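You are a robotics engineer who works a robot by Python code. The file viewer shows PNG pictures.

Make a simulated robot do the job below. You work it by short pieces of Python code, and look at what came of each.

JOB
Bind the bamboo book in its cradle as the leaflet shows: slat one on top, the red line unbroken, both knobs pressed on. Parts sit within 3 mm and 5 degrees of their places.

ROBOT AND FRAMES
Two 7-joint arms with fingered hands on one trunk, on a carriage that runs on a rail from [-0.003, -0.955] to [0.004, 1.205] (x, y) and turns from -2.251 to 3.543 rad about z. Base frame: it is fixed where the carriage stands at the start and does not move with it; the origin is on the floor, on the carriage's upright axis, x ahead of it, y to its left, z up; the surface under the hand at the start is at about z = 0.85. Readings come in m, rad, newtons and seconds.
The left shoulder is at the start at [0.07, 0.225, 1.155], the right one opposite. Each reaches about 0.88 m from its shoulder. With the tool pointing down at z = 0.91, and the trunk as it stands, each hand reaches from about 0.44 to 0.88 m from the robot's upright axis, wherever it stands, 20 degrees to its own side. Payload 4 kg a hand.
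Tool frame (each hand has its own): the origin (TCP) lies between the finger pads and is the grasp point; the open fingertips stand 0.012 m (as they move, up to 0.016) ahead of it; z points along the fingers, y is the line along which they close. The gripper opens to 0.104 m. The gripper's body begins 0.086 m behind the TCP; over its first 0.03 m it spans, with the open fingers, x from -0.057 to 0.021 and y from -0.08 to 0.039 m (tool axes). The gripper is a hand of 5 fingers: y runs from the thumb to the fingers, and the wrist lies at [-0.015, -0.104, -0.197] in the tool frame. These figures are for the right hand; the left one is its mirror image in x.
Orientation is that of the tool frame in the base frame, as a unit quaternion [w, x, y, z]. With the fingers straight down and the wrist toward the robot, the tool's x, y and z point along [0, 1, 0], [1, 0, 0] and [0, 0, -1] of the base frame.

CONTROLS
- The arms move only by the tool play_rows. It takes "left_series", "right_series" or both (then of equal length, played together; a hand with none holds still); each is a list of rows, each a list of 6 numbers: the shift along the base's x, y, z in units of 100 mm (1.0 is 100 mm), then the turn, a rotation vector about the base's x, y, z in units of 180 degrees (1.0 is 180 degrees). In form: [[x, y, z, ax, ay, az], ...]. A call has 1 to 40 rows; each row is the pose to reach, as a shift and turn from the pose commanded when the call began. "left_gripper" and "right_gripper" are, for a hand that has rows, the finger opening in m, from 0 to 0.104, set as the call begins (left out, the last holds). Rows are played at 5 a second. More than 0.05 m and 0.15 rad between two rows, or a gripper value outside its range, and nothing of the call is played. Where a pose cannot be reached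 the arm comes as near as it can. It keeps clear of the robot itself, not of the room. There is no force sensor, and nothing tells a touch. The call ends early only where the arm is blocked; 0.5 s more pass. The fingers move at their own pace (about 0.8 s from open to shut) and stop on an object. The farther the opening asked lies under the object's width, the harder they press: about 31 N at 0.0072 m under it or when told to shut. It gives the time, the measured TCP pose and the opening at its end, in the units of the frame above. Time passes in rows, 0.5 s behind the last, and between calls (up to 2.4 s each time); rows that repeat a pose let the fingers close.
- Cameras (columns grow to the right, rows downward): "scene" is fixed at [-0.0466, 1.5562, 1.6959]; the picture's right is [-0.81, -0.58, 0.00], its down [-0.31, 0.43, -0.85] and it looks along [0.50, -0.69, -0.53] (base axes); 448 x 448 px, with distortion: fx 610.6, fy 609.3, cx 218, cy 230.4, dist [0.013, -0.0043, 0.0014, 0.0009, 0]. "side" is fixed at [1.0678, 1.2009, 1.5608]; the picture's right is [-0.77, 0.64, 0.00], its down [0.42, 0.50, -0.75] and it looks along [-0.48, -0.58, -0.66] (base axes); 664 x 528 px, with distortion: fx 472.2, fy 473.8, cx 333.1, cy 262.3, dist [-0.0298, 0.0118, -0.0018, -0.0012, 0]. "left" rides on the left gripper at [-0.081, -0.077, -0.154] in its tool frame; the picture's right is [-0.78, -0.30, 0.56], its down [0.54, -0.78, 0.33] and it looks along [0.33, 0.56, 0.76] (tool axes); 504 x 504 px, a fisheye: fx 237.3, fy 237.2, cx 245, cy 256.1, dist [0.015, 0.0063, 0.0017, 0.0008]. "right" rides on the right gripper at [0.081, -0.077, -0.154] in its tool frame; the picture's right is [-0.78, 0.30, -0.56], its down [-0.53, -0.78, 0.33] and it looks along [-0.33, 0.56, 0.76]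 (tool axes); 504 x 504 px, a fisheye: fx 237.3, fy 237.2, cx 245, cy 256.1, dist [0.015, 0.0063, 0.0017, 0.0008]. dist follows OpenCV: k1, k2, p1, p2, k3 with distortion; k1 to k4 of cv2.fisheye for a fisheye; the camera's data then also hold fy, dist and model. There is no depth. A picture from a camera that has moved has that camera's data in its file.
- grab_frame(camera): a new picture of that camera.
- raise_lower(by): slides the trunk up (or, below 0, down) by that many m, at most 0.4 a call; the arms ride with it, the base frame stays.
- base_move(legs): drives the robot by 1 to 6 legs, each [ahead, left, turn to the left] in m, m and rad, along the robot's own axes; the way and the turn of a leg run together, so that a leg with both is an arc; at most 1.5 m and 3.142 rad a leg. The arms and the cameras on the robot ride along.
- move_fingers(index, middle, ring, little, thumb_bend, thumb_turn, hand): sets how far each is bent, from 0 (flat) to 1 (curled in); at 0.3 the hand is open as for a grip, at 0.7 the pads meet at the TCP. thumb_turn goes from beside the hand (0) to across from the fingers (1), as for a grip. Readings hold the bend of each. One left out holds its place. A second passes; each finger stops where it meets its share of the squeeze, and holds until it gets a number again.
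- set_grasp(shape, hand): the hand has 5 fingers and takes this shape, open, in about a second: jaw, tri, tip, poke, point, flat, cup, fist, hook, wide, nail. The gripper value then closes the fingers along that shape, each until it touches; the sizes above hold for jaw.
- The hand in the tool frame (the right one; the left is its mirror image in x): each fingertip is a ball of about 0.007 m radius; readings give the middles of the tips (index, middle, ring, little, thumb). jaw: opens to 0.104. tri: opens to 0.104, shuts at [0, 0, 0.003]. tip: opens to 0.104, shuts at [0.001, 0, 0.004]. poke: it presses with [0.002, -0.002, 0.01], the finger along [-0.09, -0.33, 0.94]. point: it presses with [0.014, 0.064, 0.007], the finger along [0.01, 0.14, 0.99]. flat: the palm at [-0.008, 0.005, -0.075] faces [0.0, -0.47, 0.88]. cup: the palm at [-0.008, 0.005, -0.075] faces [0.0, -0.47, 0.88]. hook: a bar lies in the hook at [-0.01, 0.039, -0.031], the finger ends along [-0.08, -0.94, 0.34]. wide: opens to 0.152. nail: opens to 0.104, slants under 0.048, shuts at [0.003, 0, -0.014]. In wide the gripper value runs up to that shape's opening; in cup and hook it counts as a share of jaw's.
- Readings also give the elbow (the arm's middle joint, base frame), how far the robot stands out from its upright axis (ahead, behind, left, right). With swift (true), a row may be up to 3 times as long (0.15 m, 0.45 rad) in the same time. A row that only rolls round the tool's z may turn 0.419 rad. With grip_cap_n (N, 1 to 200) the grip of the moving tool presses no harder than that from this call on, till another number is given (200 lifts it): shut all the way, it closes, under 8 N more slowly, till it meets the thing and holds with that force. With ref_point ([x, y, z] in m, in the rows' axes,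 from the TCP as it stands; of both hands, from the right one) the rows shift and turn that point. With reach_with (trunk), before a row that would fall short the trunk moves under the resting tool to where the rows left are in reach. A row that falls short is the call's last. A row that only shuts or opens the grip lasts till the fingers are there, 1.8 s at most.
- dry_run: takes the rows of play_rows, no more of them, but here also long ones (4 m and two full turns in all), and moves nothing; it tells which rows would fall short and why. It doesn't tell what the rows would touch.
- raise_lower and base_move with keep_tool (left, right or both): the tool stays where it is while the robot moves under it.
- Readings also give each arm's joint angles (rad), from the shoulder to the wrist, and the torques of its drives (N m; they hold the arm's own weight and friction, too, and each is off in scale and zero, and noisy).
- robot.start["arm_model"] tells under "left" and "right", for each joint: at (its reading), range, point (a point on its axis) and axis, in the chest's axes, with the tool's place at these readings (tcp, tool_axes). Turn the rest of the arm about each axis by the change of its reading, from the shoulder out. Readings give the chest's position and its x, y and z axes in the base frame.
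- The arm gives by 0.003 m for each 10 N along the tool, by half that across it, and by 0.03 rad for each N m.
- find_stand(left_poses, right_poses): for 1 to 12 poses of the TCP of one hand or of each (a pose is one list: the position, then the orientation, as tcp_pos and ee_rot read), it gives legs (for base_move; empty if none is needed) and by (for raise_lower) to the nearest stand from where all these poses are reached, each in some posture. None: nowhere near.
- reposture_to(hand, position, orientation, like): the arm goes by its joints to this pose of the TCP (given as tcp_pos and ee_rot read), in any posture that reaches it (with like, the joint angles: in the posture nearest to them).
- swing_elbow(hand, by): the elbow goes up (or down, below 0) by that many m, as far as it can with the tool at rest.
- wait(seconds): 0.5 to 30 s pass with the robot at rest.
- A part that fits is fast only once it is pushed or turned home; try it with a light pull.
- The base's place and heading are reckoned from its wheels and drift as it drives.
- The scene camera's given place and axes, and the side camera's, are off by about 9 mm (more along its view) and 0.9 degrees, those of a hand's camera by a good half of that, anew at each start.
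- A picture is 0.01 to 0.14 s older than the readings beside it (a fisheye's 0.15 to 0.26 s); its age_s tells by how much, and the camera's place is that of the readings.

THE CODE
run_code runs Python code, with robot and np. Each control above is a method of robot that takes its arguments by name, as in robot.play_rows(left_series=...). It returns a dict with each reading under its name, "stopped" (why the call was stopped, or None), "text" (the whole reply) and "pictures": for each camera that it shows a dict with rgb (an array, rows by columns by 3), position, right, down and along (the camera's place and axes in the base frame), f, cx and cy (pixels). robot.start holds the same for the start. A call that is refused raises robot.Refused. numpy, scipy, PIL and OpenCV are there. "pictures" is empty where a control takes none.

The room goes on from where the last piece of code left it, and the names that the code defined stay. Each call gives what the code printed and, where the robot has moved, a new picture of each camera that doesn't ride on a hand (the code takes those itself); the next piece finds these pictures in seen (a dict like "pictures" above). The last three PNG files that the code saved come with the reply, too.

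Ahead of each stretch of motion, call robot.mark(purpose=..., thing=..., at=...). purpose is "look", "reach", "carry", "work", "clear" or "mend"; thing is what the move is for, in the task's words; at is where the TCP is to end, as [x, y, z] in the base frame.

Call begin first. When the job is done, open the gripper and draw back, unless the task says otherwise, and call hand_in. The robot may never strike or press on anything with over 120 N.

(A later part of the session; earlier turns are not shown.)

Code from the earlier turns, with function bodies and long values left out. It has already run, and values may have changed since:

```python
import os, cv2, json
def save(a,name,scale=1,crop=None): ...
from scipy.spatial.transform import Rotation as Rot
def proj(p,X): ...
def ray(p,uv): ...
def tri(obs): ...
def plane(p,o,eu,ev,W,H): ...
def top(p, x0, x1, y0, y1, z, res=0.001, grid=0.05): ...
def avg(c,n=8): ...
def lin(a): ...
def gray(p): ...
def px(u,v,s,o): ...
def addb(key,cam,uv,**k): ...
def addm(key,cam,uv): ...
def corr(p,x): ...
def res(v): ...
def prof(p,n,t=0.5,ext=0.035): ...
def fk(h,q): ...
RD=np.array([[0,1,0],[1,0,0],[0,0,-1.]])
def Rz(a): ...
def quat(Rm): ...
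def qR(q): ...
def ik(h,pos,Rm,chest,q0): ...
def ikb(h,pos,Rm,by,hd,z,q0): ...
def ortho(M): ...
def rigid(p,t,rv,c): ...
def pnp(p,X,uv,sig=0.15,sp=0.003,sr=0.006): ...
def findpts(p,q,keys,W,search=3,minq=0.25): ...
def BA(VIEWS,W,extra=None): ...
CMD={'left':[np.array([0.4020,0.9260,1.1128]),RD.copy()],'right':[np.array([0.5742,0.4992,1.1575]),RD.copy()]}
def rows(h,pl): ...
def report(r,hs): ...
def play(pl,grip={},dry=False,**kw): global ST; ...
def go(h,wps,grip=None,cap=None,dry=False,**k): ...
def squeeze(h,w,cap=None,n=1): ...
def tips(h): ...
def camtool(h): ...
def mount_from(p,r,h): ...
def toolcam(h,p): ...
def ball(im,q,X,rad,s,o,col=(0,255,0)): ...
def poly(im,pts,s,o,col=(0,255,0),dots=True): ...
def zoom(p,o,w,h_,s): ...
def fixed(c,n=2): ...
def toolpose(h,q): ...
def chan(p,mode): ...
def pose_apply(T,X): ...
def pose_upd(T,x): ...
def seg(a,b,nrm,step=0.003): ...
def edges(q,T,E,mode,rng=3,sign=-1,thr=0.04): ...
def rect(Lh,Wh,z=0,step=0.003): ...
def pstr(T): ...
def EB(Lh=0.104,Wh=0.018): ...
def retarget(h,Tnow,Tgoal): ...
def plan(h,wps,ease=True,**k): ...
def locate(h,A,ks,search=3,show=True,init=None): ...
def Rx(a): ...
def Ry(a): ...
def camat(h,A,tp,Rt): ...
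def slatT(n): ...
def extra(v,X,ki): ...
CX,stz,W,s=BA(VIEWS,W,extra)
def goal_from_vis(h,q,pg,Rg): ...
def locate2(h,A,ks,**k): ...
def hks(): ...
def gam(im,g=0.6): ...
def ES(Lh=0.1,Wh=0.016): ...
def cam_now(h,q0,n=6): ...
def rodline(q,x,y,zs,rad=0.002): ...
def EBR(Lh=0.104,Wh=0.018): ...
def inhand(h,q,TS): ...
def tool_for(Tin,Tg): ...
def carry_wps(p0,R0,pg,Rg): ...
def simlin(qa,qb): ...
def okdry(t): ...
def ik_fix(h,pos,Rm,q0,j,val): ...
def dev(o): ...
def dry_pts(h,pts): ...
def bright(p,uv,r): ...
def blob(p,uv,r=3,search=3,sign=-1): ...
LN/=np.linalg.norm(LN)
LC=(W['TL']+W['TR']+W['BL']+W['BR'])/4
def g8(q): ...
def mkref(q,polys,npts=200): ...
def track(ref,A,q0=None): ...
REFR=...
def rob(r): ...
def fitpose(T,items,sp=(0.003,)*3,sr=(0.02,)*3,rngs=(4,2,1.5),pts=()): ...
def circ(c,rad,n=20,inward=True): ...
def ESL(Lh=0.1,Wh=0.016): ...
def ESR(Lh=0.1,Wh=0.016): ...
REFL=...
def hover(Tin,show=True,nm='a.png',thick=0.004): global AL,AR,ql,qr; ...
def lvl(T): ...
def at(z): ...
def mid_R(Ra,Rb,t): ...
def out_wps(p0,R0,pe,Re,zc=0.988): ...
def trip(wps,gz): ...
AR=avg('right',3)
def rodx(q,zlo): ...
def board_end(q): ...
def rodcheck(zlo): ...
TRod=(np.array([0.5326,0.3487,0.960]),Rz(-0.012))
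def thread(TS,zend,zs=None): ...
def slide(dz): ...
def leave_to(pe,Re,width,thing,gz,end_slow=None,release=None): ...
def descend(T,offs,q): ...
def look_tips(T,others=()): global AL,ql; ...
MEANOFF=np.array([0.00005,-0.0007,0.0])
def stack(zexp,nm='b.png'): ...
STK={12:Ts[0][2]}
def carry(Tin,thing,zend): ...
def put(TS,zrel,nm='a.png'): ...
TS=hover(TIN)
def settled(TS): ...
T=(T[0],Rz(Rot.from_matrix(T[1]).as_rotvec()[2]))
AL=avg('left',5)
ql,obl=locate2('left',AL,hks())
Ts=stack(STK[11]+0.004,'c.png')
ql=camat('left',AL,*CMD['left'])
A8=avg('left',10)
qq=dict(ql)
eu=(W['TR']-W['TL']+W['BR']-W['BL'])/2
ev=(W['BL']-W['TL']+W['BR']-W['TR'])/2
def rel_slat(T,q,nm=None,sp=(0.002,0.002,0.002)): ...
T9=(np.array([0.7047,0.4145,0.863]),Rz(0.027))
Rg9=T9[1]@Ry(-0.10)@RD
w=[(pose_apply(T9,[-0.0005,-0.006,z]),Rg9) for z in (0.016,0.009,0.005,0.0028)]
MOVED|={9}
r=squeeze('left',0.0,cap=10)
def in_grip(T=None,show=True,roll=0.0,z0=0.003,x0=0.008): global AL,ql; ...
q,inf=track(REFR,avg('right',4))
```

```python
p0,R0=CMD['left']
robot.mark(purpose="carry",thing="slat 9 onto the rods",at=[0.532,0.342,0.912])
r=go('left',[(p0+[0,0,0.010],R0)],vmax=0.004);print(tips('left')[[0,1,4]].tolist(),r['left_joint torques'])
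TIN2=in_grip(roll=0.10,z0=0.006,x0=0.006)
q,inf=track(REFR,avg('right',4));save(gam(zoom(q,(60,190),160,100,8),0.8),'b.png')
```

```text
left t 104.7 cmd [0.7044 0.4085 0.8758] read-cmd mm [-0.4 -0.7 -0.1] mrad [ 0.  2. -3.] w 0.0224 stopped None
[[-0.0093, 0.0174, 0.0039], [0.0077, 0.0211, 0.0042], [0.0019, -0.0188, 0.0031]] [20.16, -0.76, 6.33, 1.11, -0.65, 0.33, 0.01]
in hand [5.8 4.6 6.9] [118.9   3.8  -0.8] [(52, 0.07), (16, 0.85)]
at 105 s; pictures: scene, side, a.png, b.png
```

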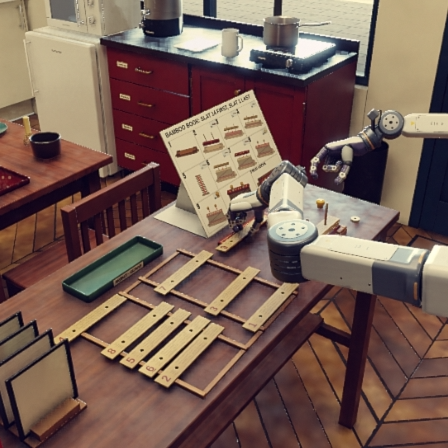

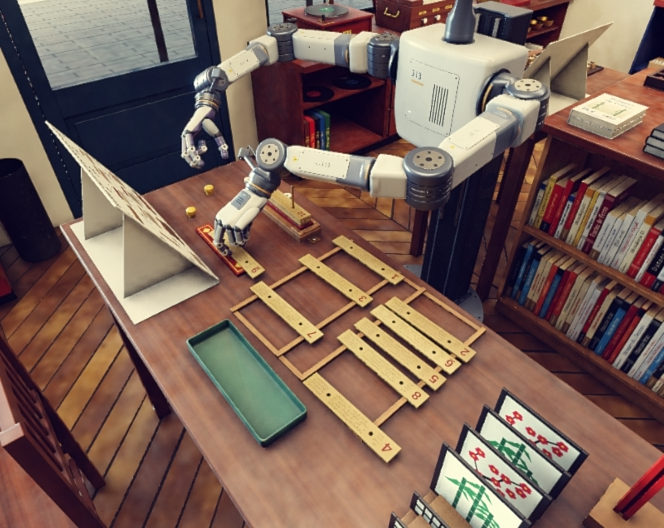

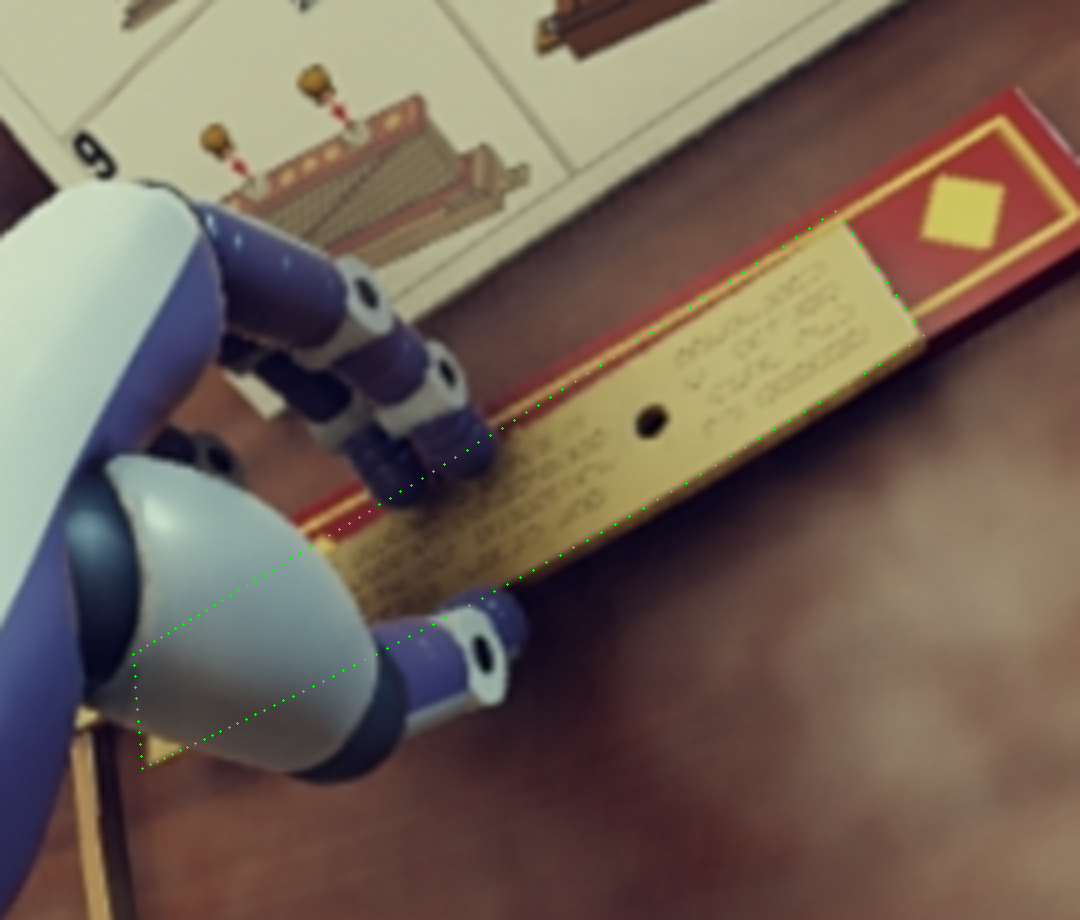

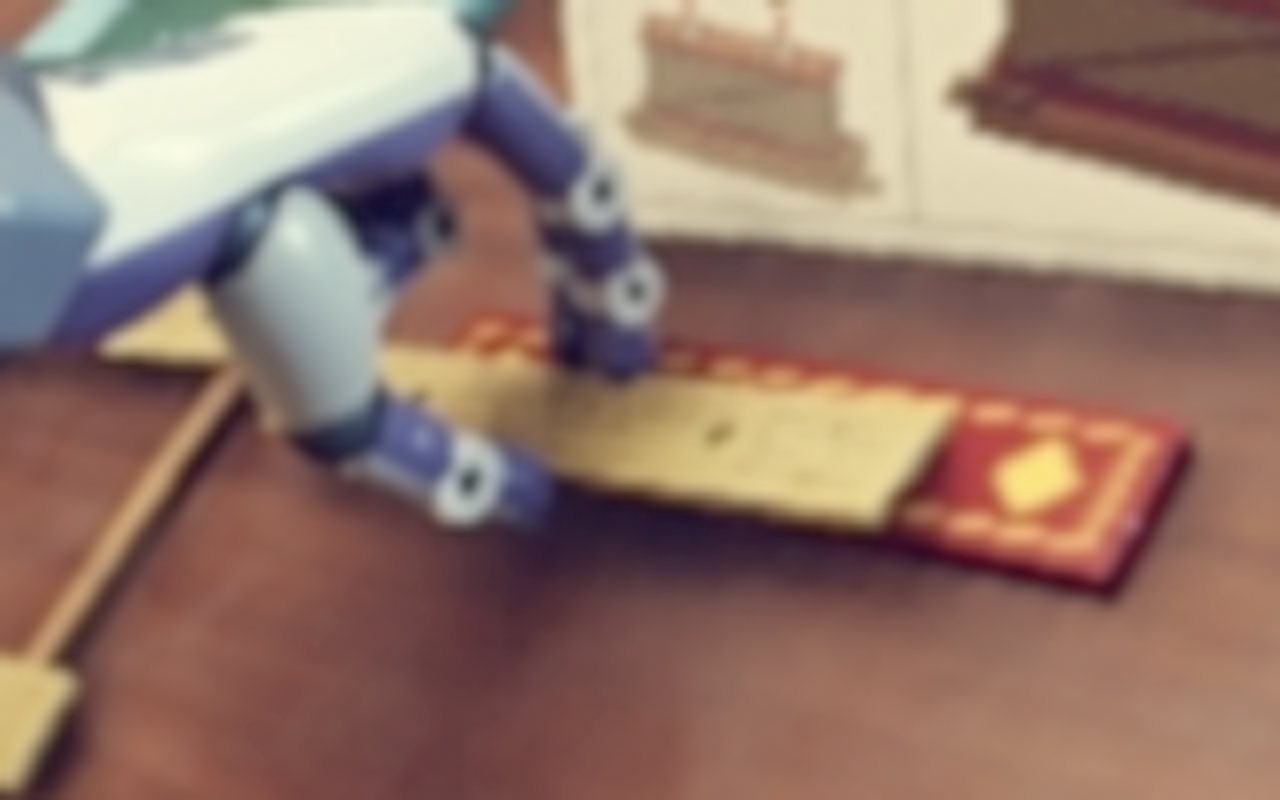

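```python
p0,R0=CMD['left']
robot.mark(purpose="mend",thing="slat 9: grip anew at its overhanging end",at=[0.709,0.493,0.865])
r=go('left',[(p0+[0,0,-0.005],R0)],vmax=0.004,ease=False)
r=squeeze('left',0.046)
p0,R0=CMD['left'];Rg=Rz(0.025)@RD;pe=np.array([0.709,0.493,0.886])
w=[(p0+[0,0,0.018],R0),(pe+[0,0,0.004],Rg),(pe,Rg)]
t=go('left',w,dry=True);assert okdry(t),t
r=go('left',w,rnd=0.012,vmax=0.03,slow=[(-0.015,None,0.006)])
AL=avg('left',5);ql=camat('left',AL,*CMD['left']);save(AL['rgb'],'a.png',2)
q,inf=track(REFR,avg('right',4));qr=q;print(inf);save(top(q,0.67,0.75,0.25,0.53,0.8624,0.00025,0.01),'b.png')
save(top(ql,0.67,0.75,0.25,0.55,0.8624,0.00025,0.01),'c.png')
```

```text
left t 105.5 cmd [0.7044 0.4085 0.8708] read-cmd mm [ 0.1 -0.7  2.7] mrad [-1. -2. -2.] w 0.0229 stopped None
left t 107.0 cmd [0.7044 0.4085 0.8708] read-cmd mm [ 0.6 -1.2  1.2] mrad [ 1.  1. -0.] w 0.0461 stopped None
left t 108.9 cmd [0.709 0.493 0.886] read-cmd mm [0.3 0.3 0.1] mrad [ 1. -4.  0.] w 0.046 stopped None
(174, 200, 0.055)
at 109 s; pictures: scene, side, a.png, b.png, c.png
```

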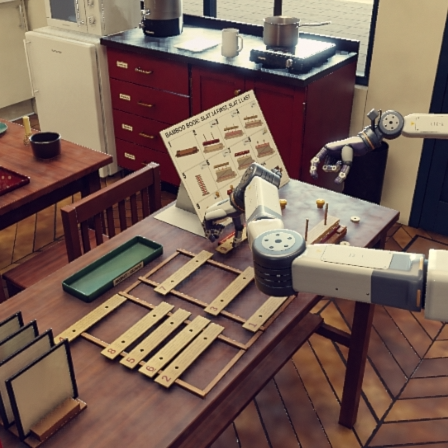

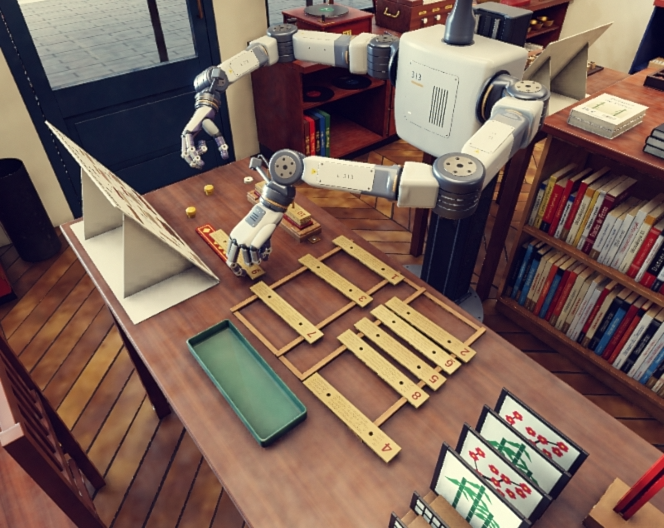

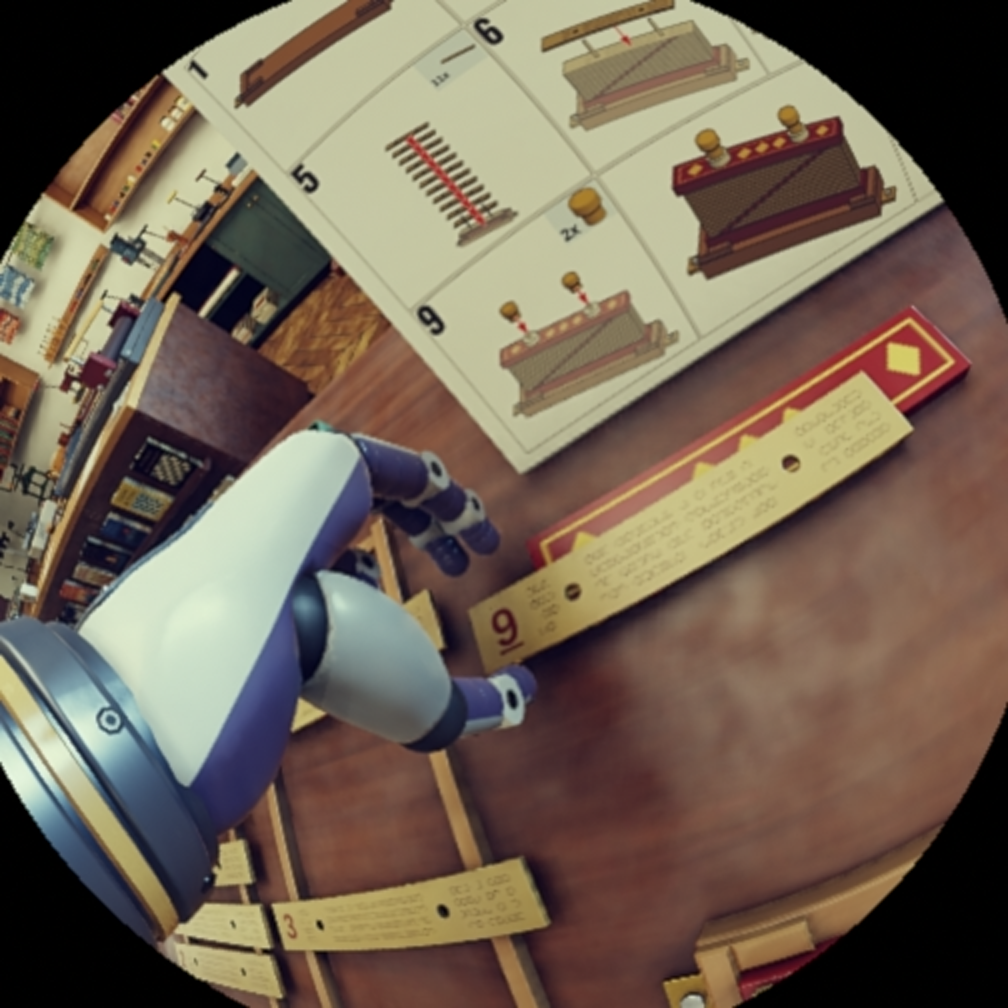

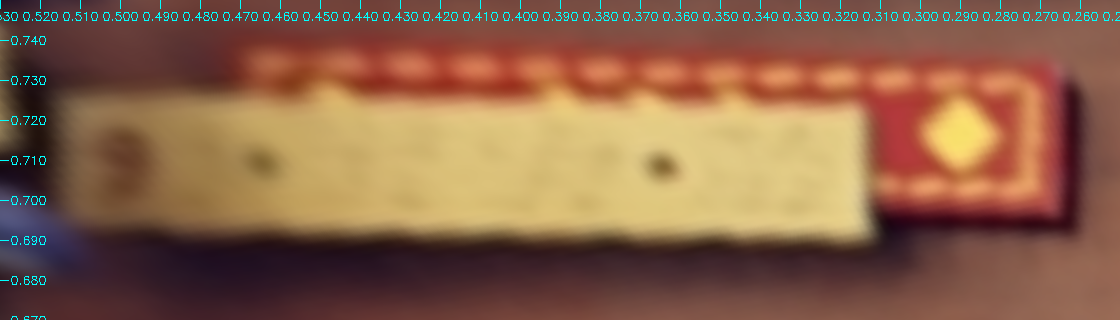

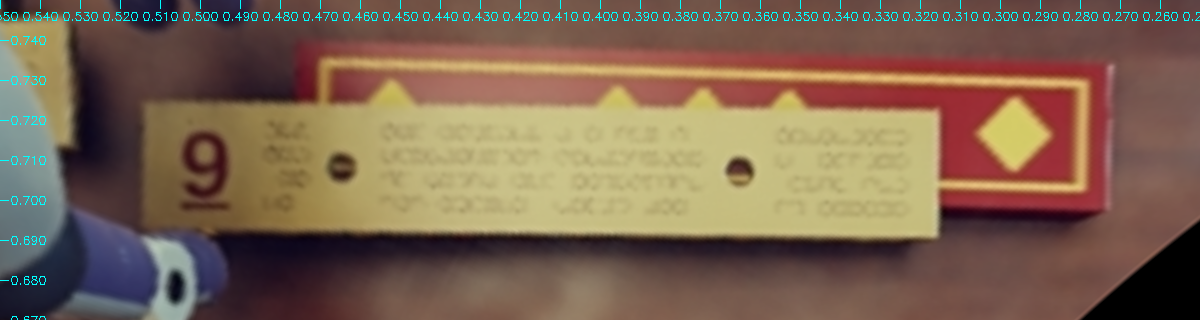

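```python
T9=(np.array([0.7083,0.415,0.8626]),Rz(-0.010));Rg=T9[1]@RD
w=[(pose_apply(T9,[0.0,0.0795,z]),Rg) for z in (0.015,0.007,0.0022)]
r=play({'left':w});print(tips('left')[[0,1,4]].tolist(),r['left_joint torques'])
assert abs(r['left_tcp_pos'][2]-CMD['left'][0][2])<0.002
r=squeeze('left',0.0,cap=16);print(tips('left')[[0,1,4]].tolist())
robot.mark(purpose="carry",thing="slat 9 onto the rods",at=[0.533,0.428,0.912])
p0,R0=CMD['left'];r=go('left',[(p0+[0,0,0.014],Rx(-0.04)@R0)],vmax=0.005);print(tips('left')[[0,1,4]].tolist())
def ESE(Lh=0.1,Wh=0.016): return seg([-Wh,-0.097,0],[-Wh,0.05,0],[-1,0,0])+seg([Wh,-0.097,0],[Wh,0.05,0],[1,0,0])+seg([-Wh+.003,-Lh,0],[Wh-.003,-Lh,0],[0,-1,0],0.002)
def in_grip_end(Tin0):
    global ql,AL
    AL=avg('left',4);ql=camat('left',AL,*CMD['left']);a,b=CMD['left'];T0=(a+b@Tin0[0],b@Tin0[1])
    TS,info,M=fitpose(T0,[(ql,ESE(),'slat',-1),(ql,circ([0,-0.05,0],0.0033)+circ([0,0.05,0],0.0033),'slat',-1)],sp=(0.003,0.003,0.004),sr=(0.05,0.01,0.05),rngs=(8,5,3,1.5))
    Ti=inhand('left',ql,TS);print('in hand',(Ti[0]*1000).round(1),(Rot.from_matrix(Ti[1]@RD).as_rotvec()*1000).round(1),info,'top at tcp',((Ti[0]+Ti[1]@[0,0.0795,0])*1000).round(1))
    o=(200,130);im=zoom(ql,o,300,250,4);poly(im,proj(ql,pose_apply(TS,rect(0.1,0.016))),4,o);save(im,'a.png');return Ti
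TIN=in_grip_end((np.array([-0.0795,0,0.005]),RD.T@Rx(0.035)))
q,inf=track(REFR,avg('right',4));save(gam(zoom(q,(60,190),160,100,8),0.8),'b.png')
```

```text
left t 110.0 cmd [0.7091 0.4945 0.8648] read-cmd mm [ 0.3 -0.7 -0.3] mrad [-0. -3. -1.] w 0.046 stopped None
[[-0.0088, 0.0306, 0.0035], [0.0091, 0.0297, 0.0037], [-0.0003, -0.0302, 0.0033]] [19.39, -0.86, 6.64, 1.16, -0.56, 0.51, -0.04]
left t 111.4 cmd [0.7091 0.4945 0.8648] read-cmd mm [ 0.3 -0.9 -0.3] mrad [-0. -3. -1.] w 0.0281 stopped None
[[-0.0096, 0.0202, 0.0036], [0.0081, 0.019, 0.0045], [0.0, -0.0226, 0.0034]]
left t 112.6 cmd [0.7091 0.4945 0.8788] read-cmd mm [ 0.6 -0.5  0.5] mrad [ 2. -1. -1.] w 0.0265 stopped None
[[-0.0089, 0.019, 0.0039], [0.0092, 0.0187, 0.0041], [0.0, -0.0226, 0.0034]]
in hand [-79.2   0.1   4.7] [ -6.6  29.1 -10.9] [(105, 0.08), (40, 0.06)] top at tcp [ 0.3 -0.7  2.4]
at 113 s; pictures: scene, side, a.png, b.png
```

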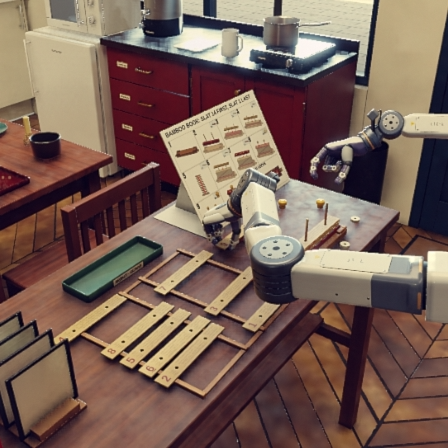

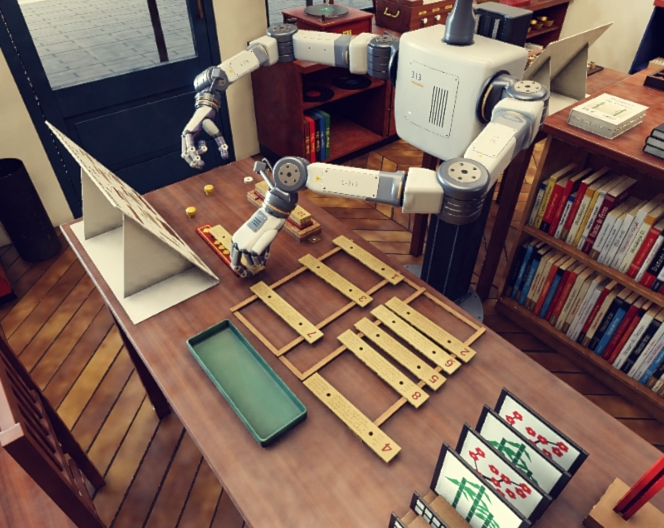

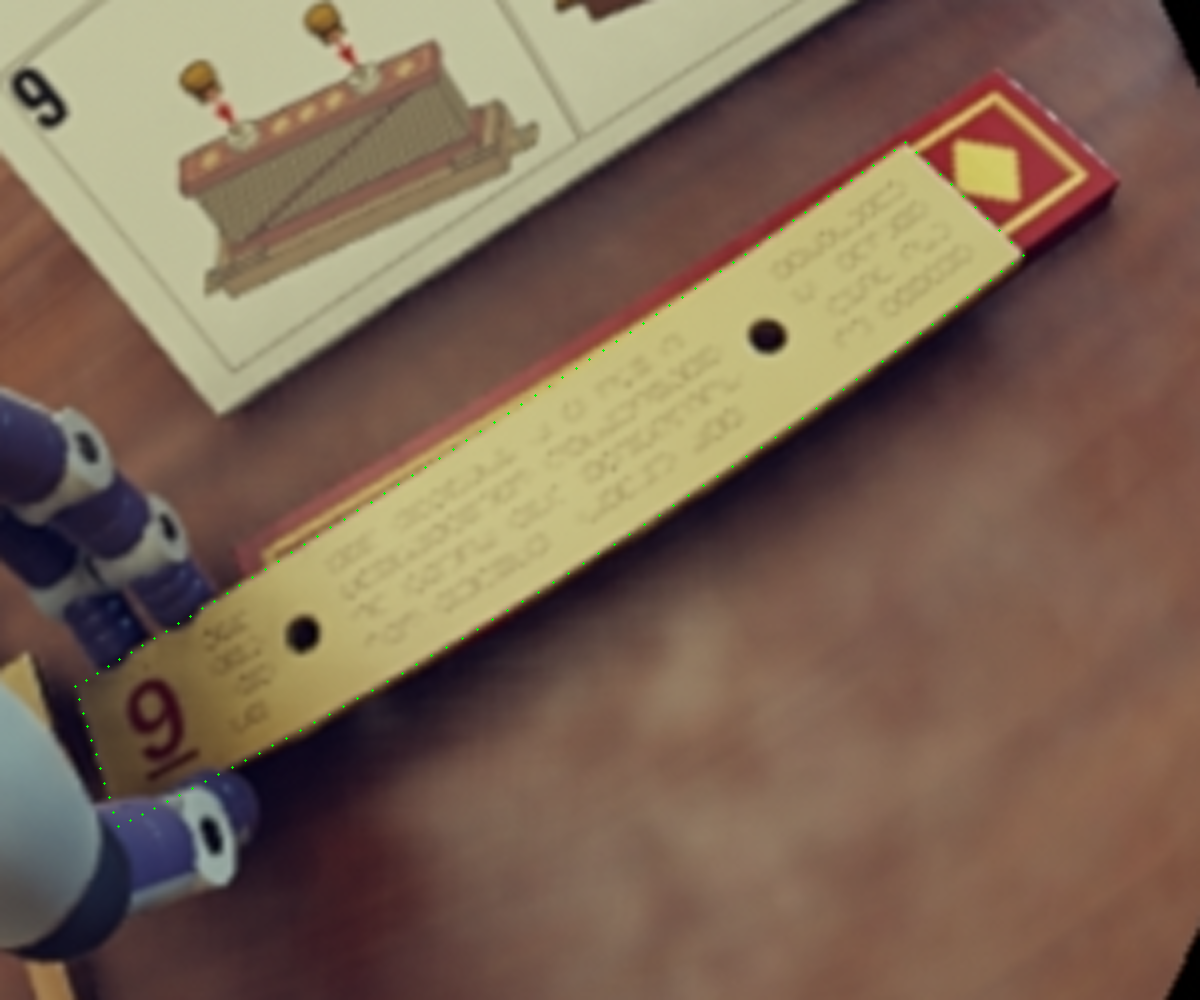

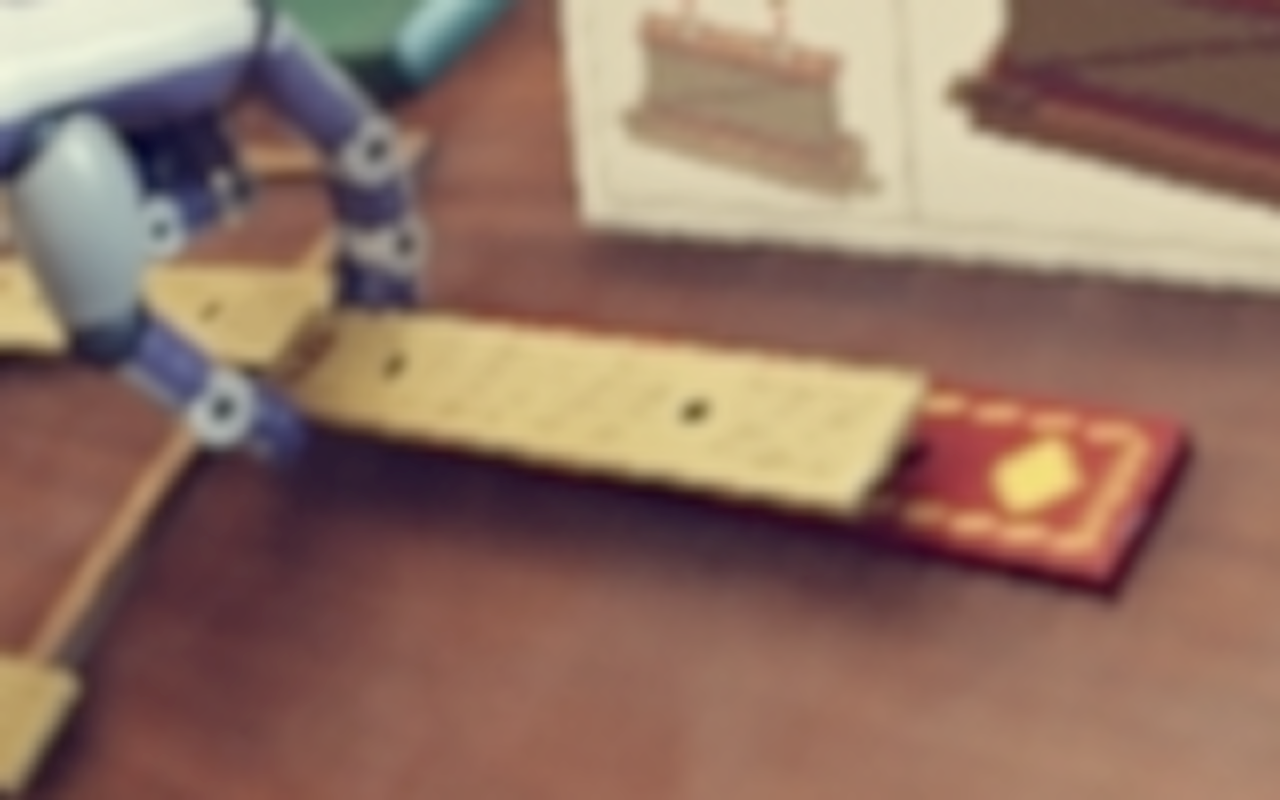

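```python
Ti=(TIN[0]+[0,0,0.0005],Rot.from_rotvec([0,0.035,-0.011]).as_matrix()@RD.T)
pg,Rg=tool_for(Ti,(TRod[0]+[0,0,0.013],TRod[1]));pg=pg-MEANOFF;print(pg)
p0,R0=CMD['left']
wps=[(np.array([p0[0]-0.03,p0[1]-0.01,0.995]),R0),(pg+[0,0,0.02],Rg),(pg,Rg)]
pl=plan('left',wps,vmax=0.032,acc=0.011,rnd=[0.05,0.015],slow=[(-0.05,None,0.02),(-0.02,None,0.009)]);pl=pl+[pl[-1]]
t=play({'left':list(pl)},dry=True);assert okdry(t),t
r=play({'left':pl});print(tips('left')[[0,1,4]].tolist())
def warp_ref(ref,qn,ztab=0.858):
    """the reference picture as camera qn would see it (table and leaflet planes)"""
    v,u=np.mgrid[0:504,0:504];uv=np.c_[u.ravel(),v.ravel()].astype(float);d=ray(qn,uv);o=qn['position']
    X=o+d*((ztab-o[2])/np.minimum(d[:,2],-1e-3))[:,None];tl=((LC-o)@LN)/(d@LN);Xl=o+d*tl[:,None]
    on=(Xl[:,2]>ztab)&(tl>0)&(Xl[:,1]>0.03)&(Xl[:,1]<0.47);X[on]=Xl[on]
    m=proj(ref['q'],X).astype(np.float32).reshape(504,504,2);q=dict(qn);q.pop('g',None);q['rgb']=cv2.remap(ref['q']['rgb'],m[...,0],m[...,1],cv2.INTER_CUBIC)
    uv=proj(q,ref['X']);ok=(np.hypot(uv[:,0]-qn['cx'],uv[:,1]-qn['cy'])<255)&(uv.min(1)>8)&(uv.max(1)<495)
    return dict(q=q,uv=uv[ok],X=ref['X'][ok])
def hover_end(Tin,nm='a.png'):
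    global ql,qr,AL,AR
    AL=avg('left',5);AR=avg('right',4);q0=camat('left',AL,*CMD['left']);qr,ir=track(REFR,AR)
    ql,il=track(warp_ref(REFL,q0),AL,q0)
    ob={k:blob(AL,proj(ql,W[k]),r=4.0,search=2)[0] for k in ('wA','wB')};print('washers',{k:(proj(ql,W[k])-c).round(2).tolist() for k,c in ob.items()})
    a,b=toolpose('left',ql);print('track',il,ir,'vis-cmd',((a-CMD['left'][0])*1000).round(1),(Rot.from_matrix(b@CMD['left'][1].T).as_rotvec()*1000).round(1))
    C2=circ([0,-0.05,0],0.0033)+circ([0,0.05,0],0.0033)
    T1,_,_=fitpose((a+b@Tin[0],b@Tin[1]),[(ql,ESE(),'slat',-1),(ql,C2,'slat',-1)],sp=(0.003,0.003,0.003),sr=(0.04,0.02,0.04),rngs=(5,3,1.5));print('left only',pstr(T1))
    hs=[blob(qr,proj(qr,pose_apply(T1,[0,y,0])),r=r_,search=2) for y,r_ in((-0.05,4.2),(0.05,3.2))]
    pts=[(qr,[0,y,0],c,0.15) for (c,ql_),y in zip(hs,(-0.05,0.05)) if ql_>0.25]
    T2,info,M=fitpose(T1,[(ql,ESE(),'slat',-1),(ql,C2,'slat',-1),(qr,ESR(),'slat',-1)],sp=(0.003,0.003,0.003),sr=(0.03,0.03,0.03),rngs=(2,1.5,1.2),pts=pts)
    H=pose_apply(T2,[[0,-0.05,-0.002],[0,0.05,-0.002]]);Rp=pose_apply(TRod,[[0,-0.05,0],[0,0.05,0]])
    print('slat',pstr(T2),info,'hole res',[(proj(qr,pose_apply(T2,X))-uv).round(2).tolist() for q,X,uv,s in pts]);print('hole-rod mm R,L',((H-Rp)*1000).round(1).tolist())
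    ims=[]
    for q,o,w,h_,s in ((ql,(230,150),250,216,3),(qr,(0,270),150,130,5)):
        im=zoom(q,o,w,h_,s);poly(im,proj(q,pose_apply(T2,rect(0.1,0.016)+[[0,0.05,0],[0,-0.05,0]])),s,o,(0,255,255))
        poly(im,proj(q,pose_apply(TRod,[[0,y,-z] for z in np.arange(0,0.0621,0.008) for y in(-.05,.05)])),s,o);ims.append(im[:648])
    save(np.hstack(ims),nm);return T2
TS=hover_end(Ti)
```

```text
[0.53423317 0.42872628 0.97543419]
left t 116.1 cmd [0.5342 0.4287 0.9754] read-cmd mm [ 0.5 -1.   1. ] mrad [-3.  1. -2.] w 0.0261 stopped None
[[-0.0089, 0.019, 0.0039], [0.0079, 0.0191, 0.0039], [-0.0011, -0.0211, 0.0032]]
washers {'wA': [-0.75, -0.3], 'wB': [-0.22, 0.32]}
track (168, 191, 0.058) (174, 200, 0.058) vis-cmd [-0.8 -1.2  0.6] [0.1 5.6 1.7]
left only [0.5305 0.348  0.9739] rpy(mrad) [ -3.3   7.1 -32. ]
slat [0.5308 0.3478 0.9732] rpy(mrad) [ -5.8   0.1 -33.1] [(114, 0.05), (40, 0.31), (14, 0.08)] hole res [[-0.11, 0.88], [-0.09, 1.13]]
hole-rod mm R,L [[-2.8, -0.9, 11.5], [-0.7, -0.9, 11.0]]
at 116 s; pictures: scene, side, a.png
```

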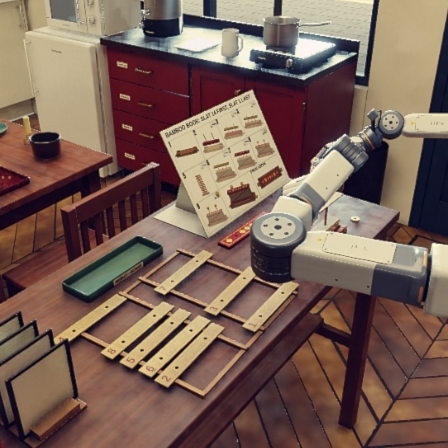

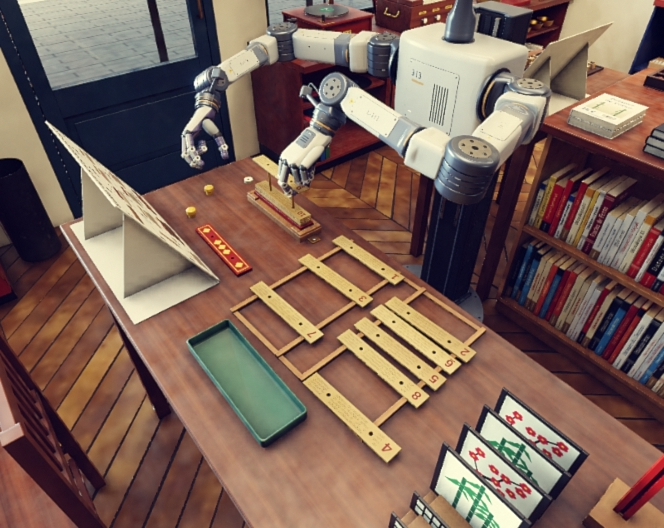

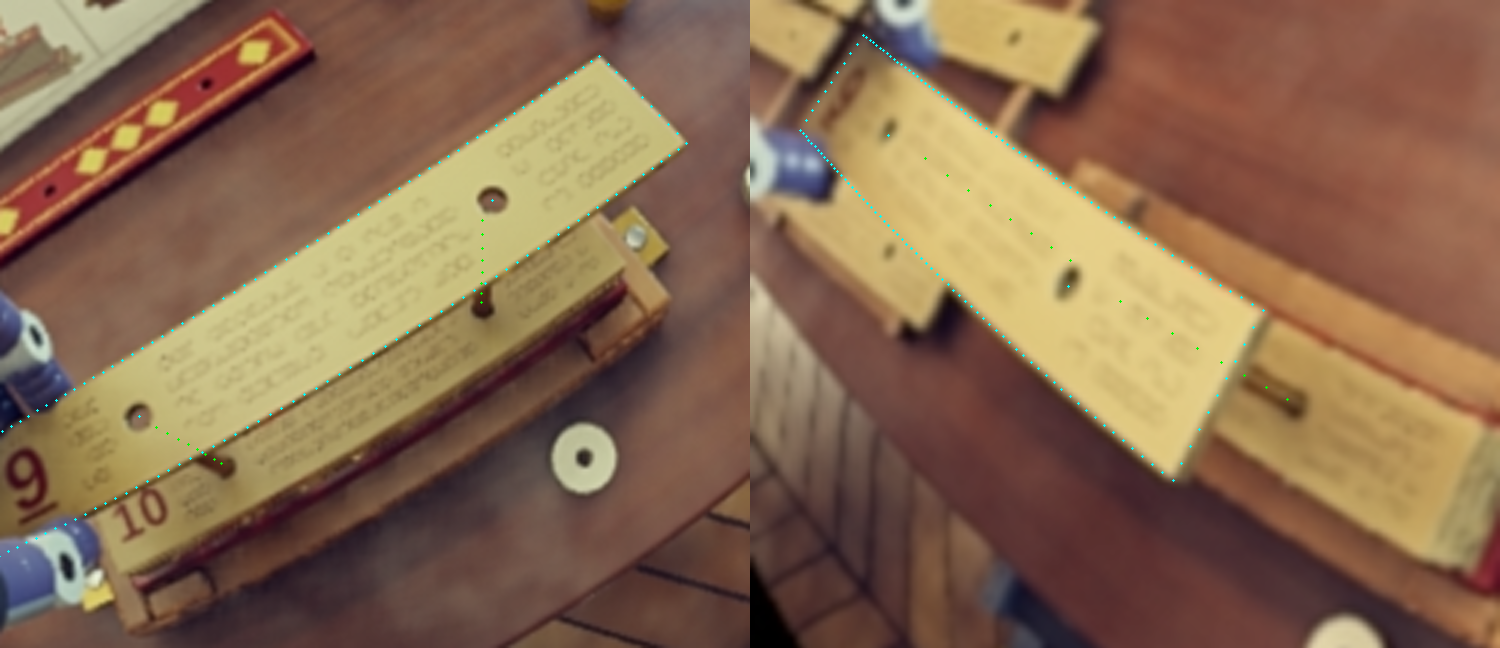

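```python
TIN=inhand('left',ql,TS)
Tn=(TS[0]+[0.0005,0.0002,0],Rz(-0.001)@TS[1])
w=[retarget('left',lvl(Tn),at(0.9675))]
r=go('left',w,vmax=0.0035)
TS=hover_end(TIN)
```

```text
left t 117.1 cmd [0.5337 0.4294 0.9702] read-cmd mm [ 0.7 -1.1 -0.5] mrad [-3. -1. -5.] w 0.0261 stopped None
washers {'wA': [-0.68, -0.33], 'wB': [-0.16, 0.36]}
track (161, 186, 0.052) (175, 200, 0.056) vis-cmd [-0.  -1.8  1.7] [ 0.1 -1.7 -3.6]
left only [0.5336 0.3477 0.9689] rpy(mrad) [ 5.5 -2.6  2. ]
slat [0.5338 0.3477 0.9684] rpy(mrad) [ 3.1 -6.9  0.8] [(114, 0.05), (40, 0.25), (14, 0.14)] hole res [[0.08, 0.38], [-0.17, 0.83]]
hole-rod mm R,L [[1.8, -1.0, 6.2], [0.6, -1.0, 6.6]]
at 117 s; pictures: scene, side, a.png
```

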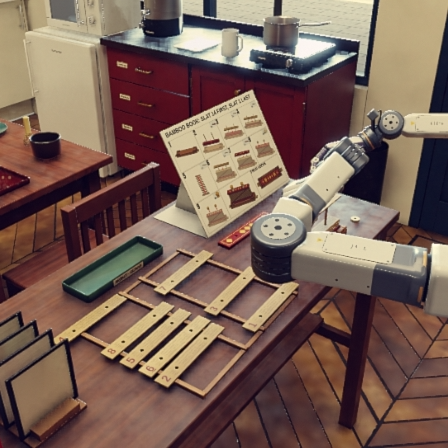

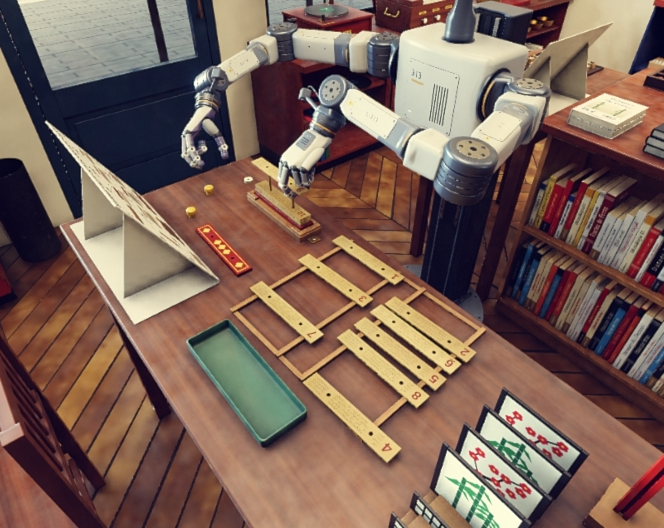

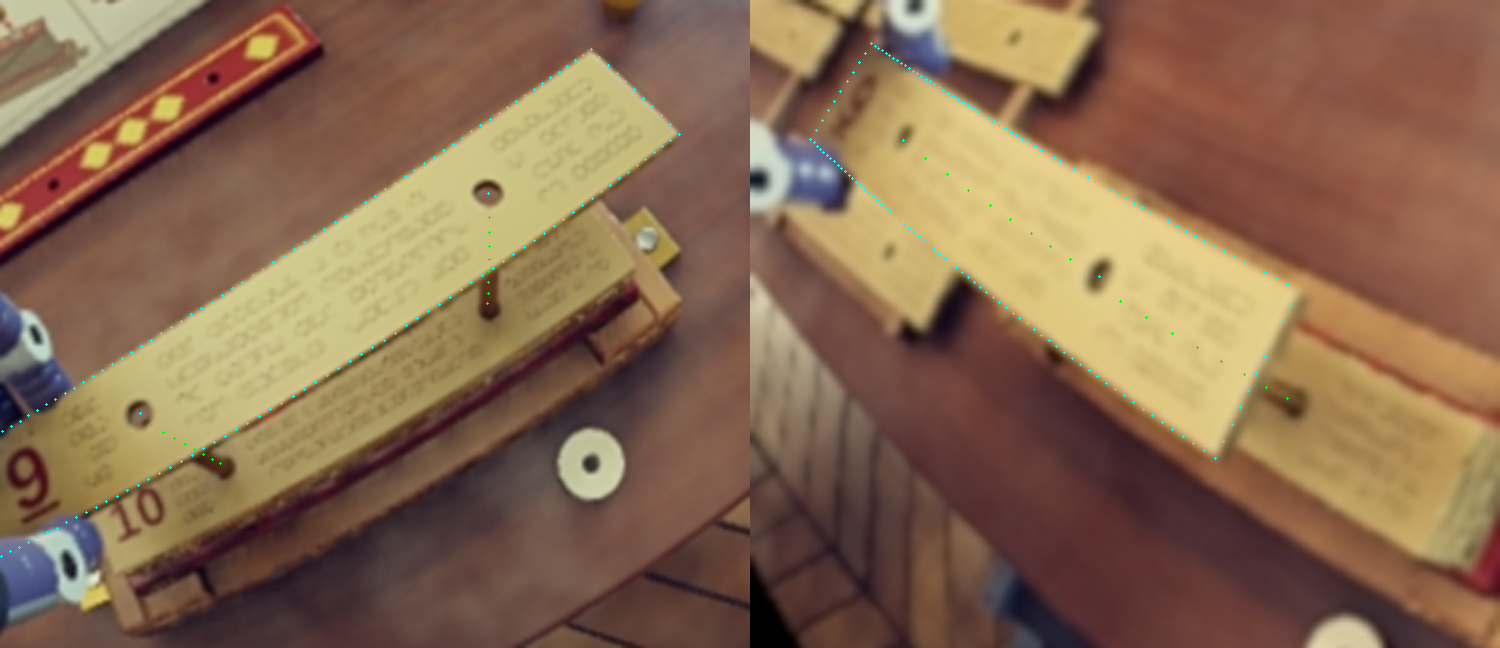

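```python
TIN=inhand('left',ql,TS)
Tn=(TS[0]+[0.0,0.0002,-0.0012],Rz(-0.003)@TS[1])
w=[retarget('left',lvl(Tn),at(0.9662)),retarget('left',lvl(Tn),at(0.953))]
r=go('left',w,vmax=0.003,rnd=0.0005,ease=False);print(tips('left')[[0,1,4]].tolist(),r['left_joint torques'])
TS2=hover_end(TIN)
```

```text
left t 118.9 cmd [0.5333 0.4303 0.9557] read-cmd mm [-0.3 -0.2 -0.9] mrad [-2. -3.  5.] w 0.0261 stopped None
[[-0.0089, 0.019, 0.0039], [0.0079, 0.0191, 0.0039], [-0.0011, -0.0211, 0.0032]] [16.15, 0.26, 7.14, -0.11, -0.71, 0.11, 0.01]
washers {'wA': [-0.84, -0.23], 'wB': [-0.26, 0.39]}
track (150, 178, 0.056) (172, 200, 0.071) vis-cmd [ 0.4 -1.4  2. ] [-0.4  1.7  8.3]
left only [0.533  0.3489 0.9534] rpy(mrad) [19.5  0.  -5.8]
slat [0.5319 0.3486 0.9557] rpy(mrad) [45.5 19.6  6.9] [(114, 0.1), (30, 0.58), (14, 0.12)] hole res [[0.32, 0.12], [0.08, -0.49]]
hole-rod mm R,L [[0.2, 0.1, -8.6], [-1.7, -0.0, -4.0]]
at 119 s; pictures: scene, side, a.png
```

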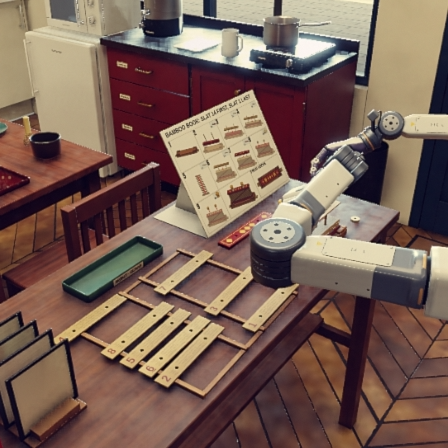

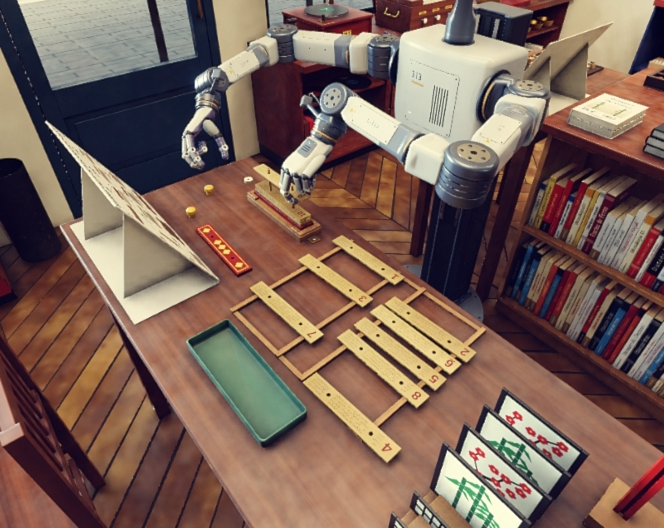

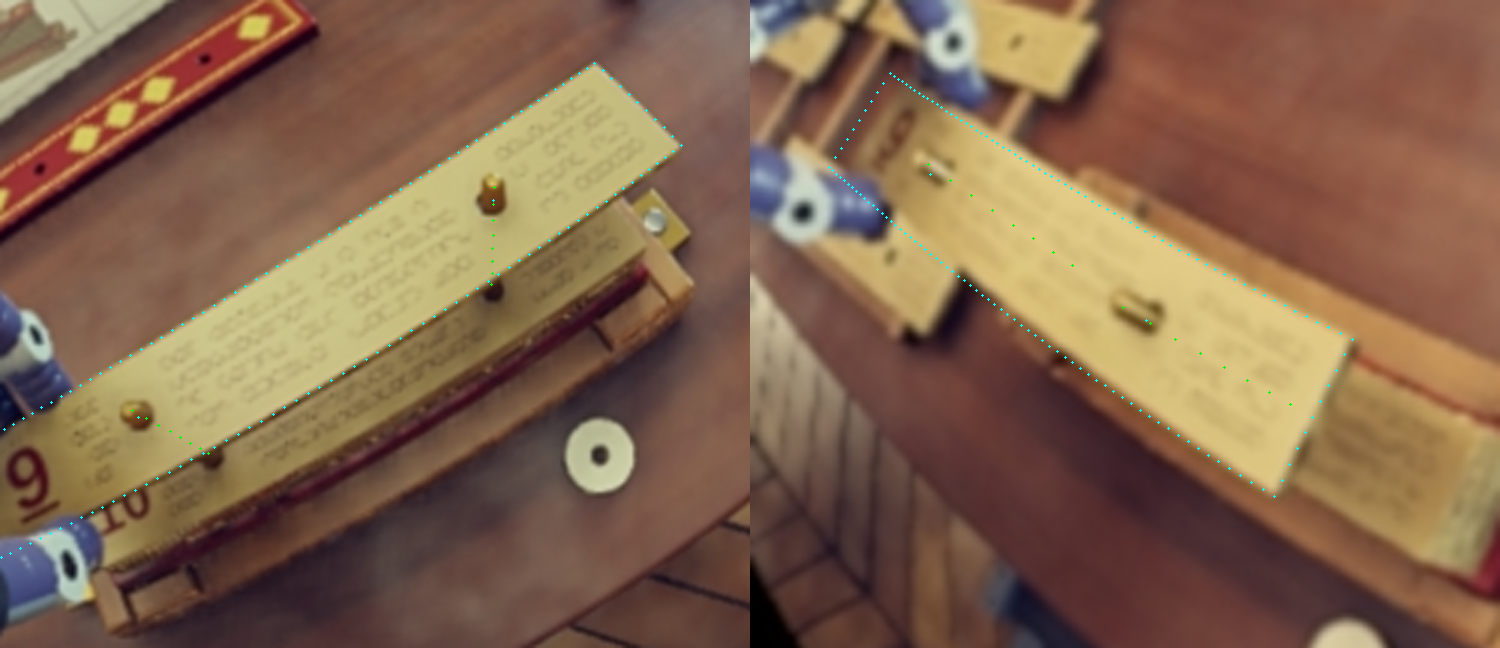

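```python
slide(0.9108-CMD['left'][0][2])
def leave_to(pe,Re,width,thing,gz,end_slow=None,release=None,zc=0.988):
    p0,R0=CMD['left'];wps=out_wps(p0,R0,pe,Re,zc)
    t=trip(wps,gz);assert okdry(t),t
    kw=dict(rnd=[0.025,0.05,0.025],slow=[(0,0.008,0.008)]+([end_slow] if end_slow else []))
    pl=plan('left',wps,**kw);t=play({'left':list(pl)},dry=True);assert okdry(t),t
    robot.mark(purpose="clear",thing="slat on the rods",at=[p0[0],p0[1],zc])
    squeeze('left',release or width)
    robot.mark(purpose="reach",thing=thing,at=[pe[0],pe[1],gz])
    return play({'left':pl},{'left':width} if release else {})
T=slatT(8);Rg=T[1]@RD
r=leave_to(pose_apply(T,[0.0028,-0.006,0.022]),Rg,0.038,'slat 8',0.865,zc=0.95);print(tips('left')[[0,1,4]].tolist(),r['left_joint angles'])
AL=avg('left',5);ql,obl=locate2('left',AL,hks());print(list(obl));save(zoom(AL,(130,150),310,330,3),'a.png')
Ts=stack(STK[10]+0.004,'b.png');STK[9]=Ts[0][2]
```

```text
left t 120.1 cmd [0.5333 0.4303 0.9108] read-cmd mm [ 0.6 -0.3 -0.1] mrad [-0. -1.  5.] w 0.0261 stopped None
[[-0.0089, 0.019, 0.0039], [0.0079, 0.0191, 0.0039], [-0.0011, -0.0211, 0.0032]] [15.87, 0.26, 6.98, 1.35, -0.83, 0.2, 0.11]
left t 121.4 cmd [0.5333 0.4303 0.9108] read-cmd mm [ 0.4 -0.2 -0.1] mrad [-2. -0. -3.] w 0.0382 stopped None
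left t 124.7 cmd [0.6735 0.847  0.8844] read-cmd mm [-0.2  0.5 -0.8] mrad [-5.  3.  0.] w 0.0384 stopped None
[[-0.0084, 0.025, 0.004], [0.0095, 0.0258, 0.0043], [-0.0007, -0.0266, 0.0029]] [1.379, 1.023, -1.398, 1.393, 1.187, -0.974, 0.492]
loc left 6 err 0.10 vis-cmd mm [-0.8  0.7  2.1] mrad [-1.9 -0.2 -1.9]
[(4, 1), (8, 1), (5, 0), (5, 1), (6, 0), (6, 1)]
rods dx mm [(0.3, 22), (0.11, 18)] board end (-0.65, 12) (178, 200, 0.057)
stack top [0.5325 0.3488 0.9047] rpy(mrad) [ 2.6  0.  -8.2] [(124, 0.1)] expected 0.9049382044916382
at 125 s; pictures: scene, side, a.png, b.png
```

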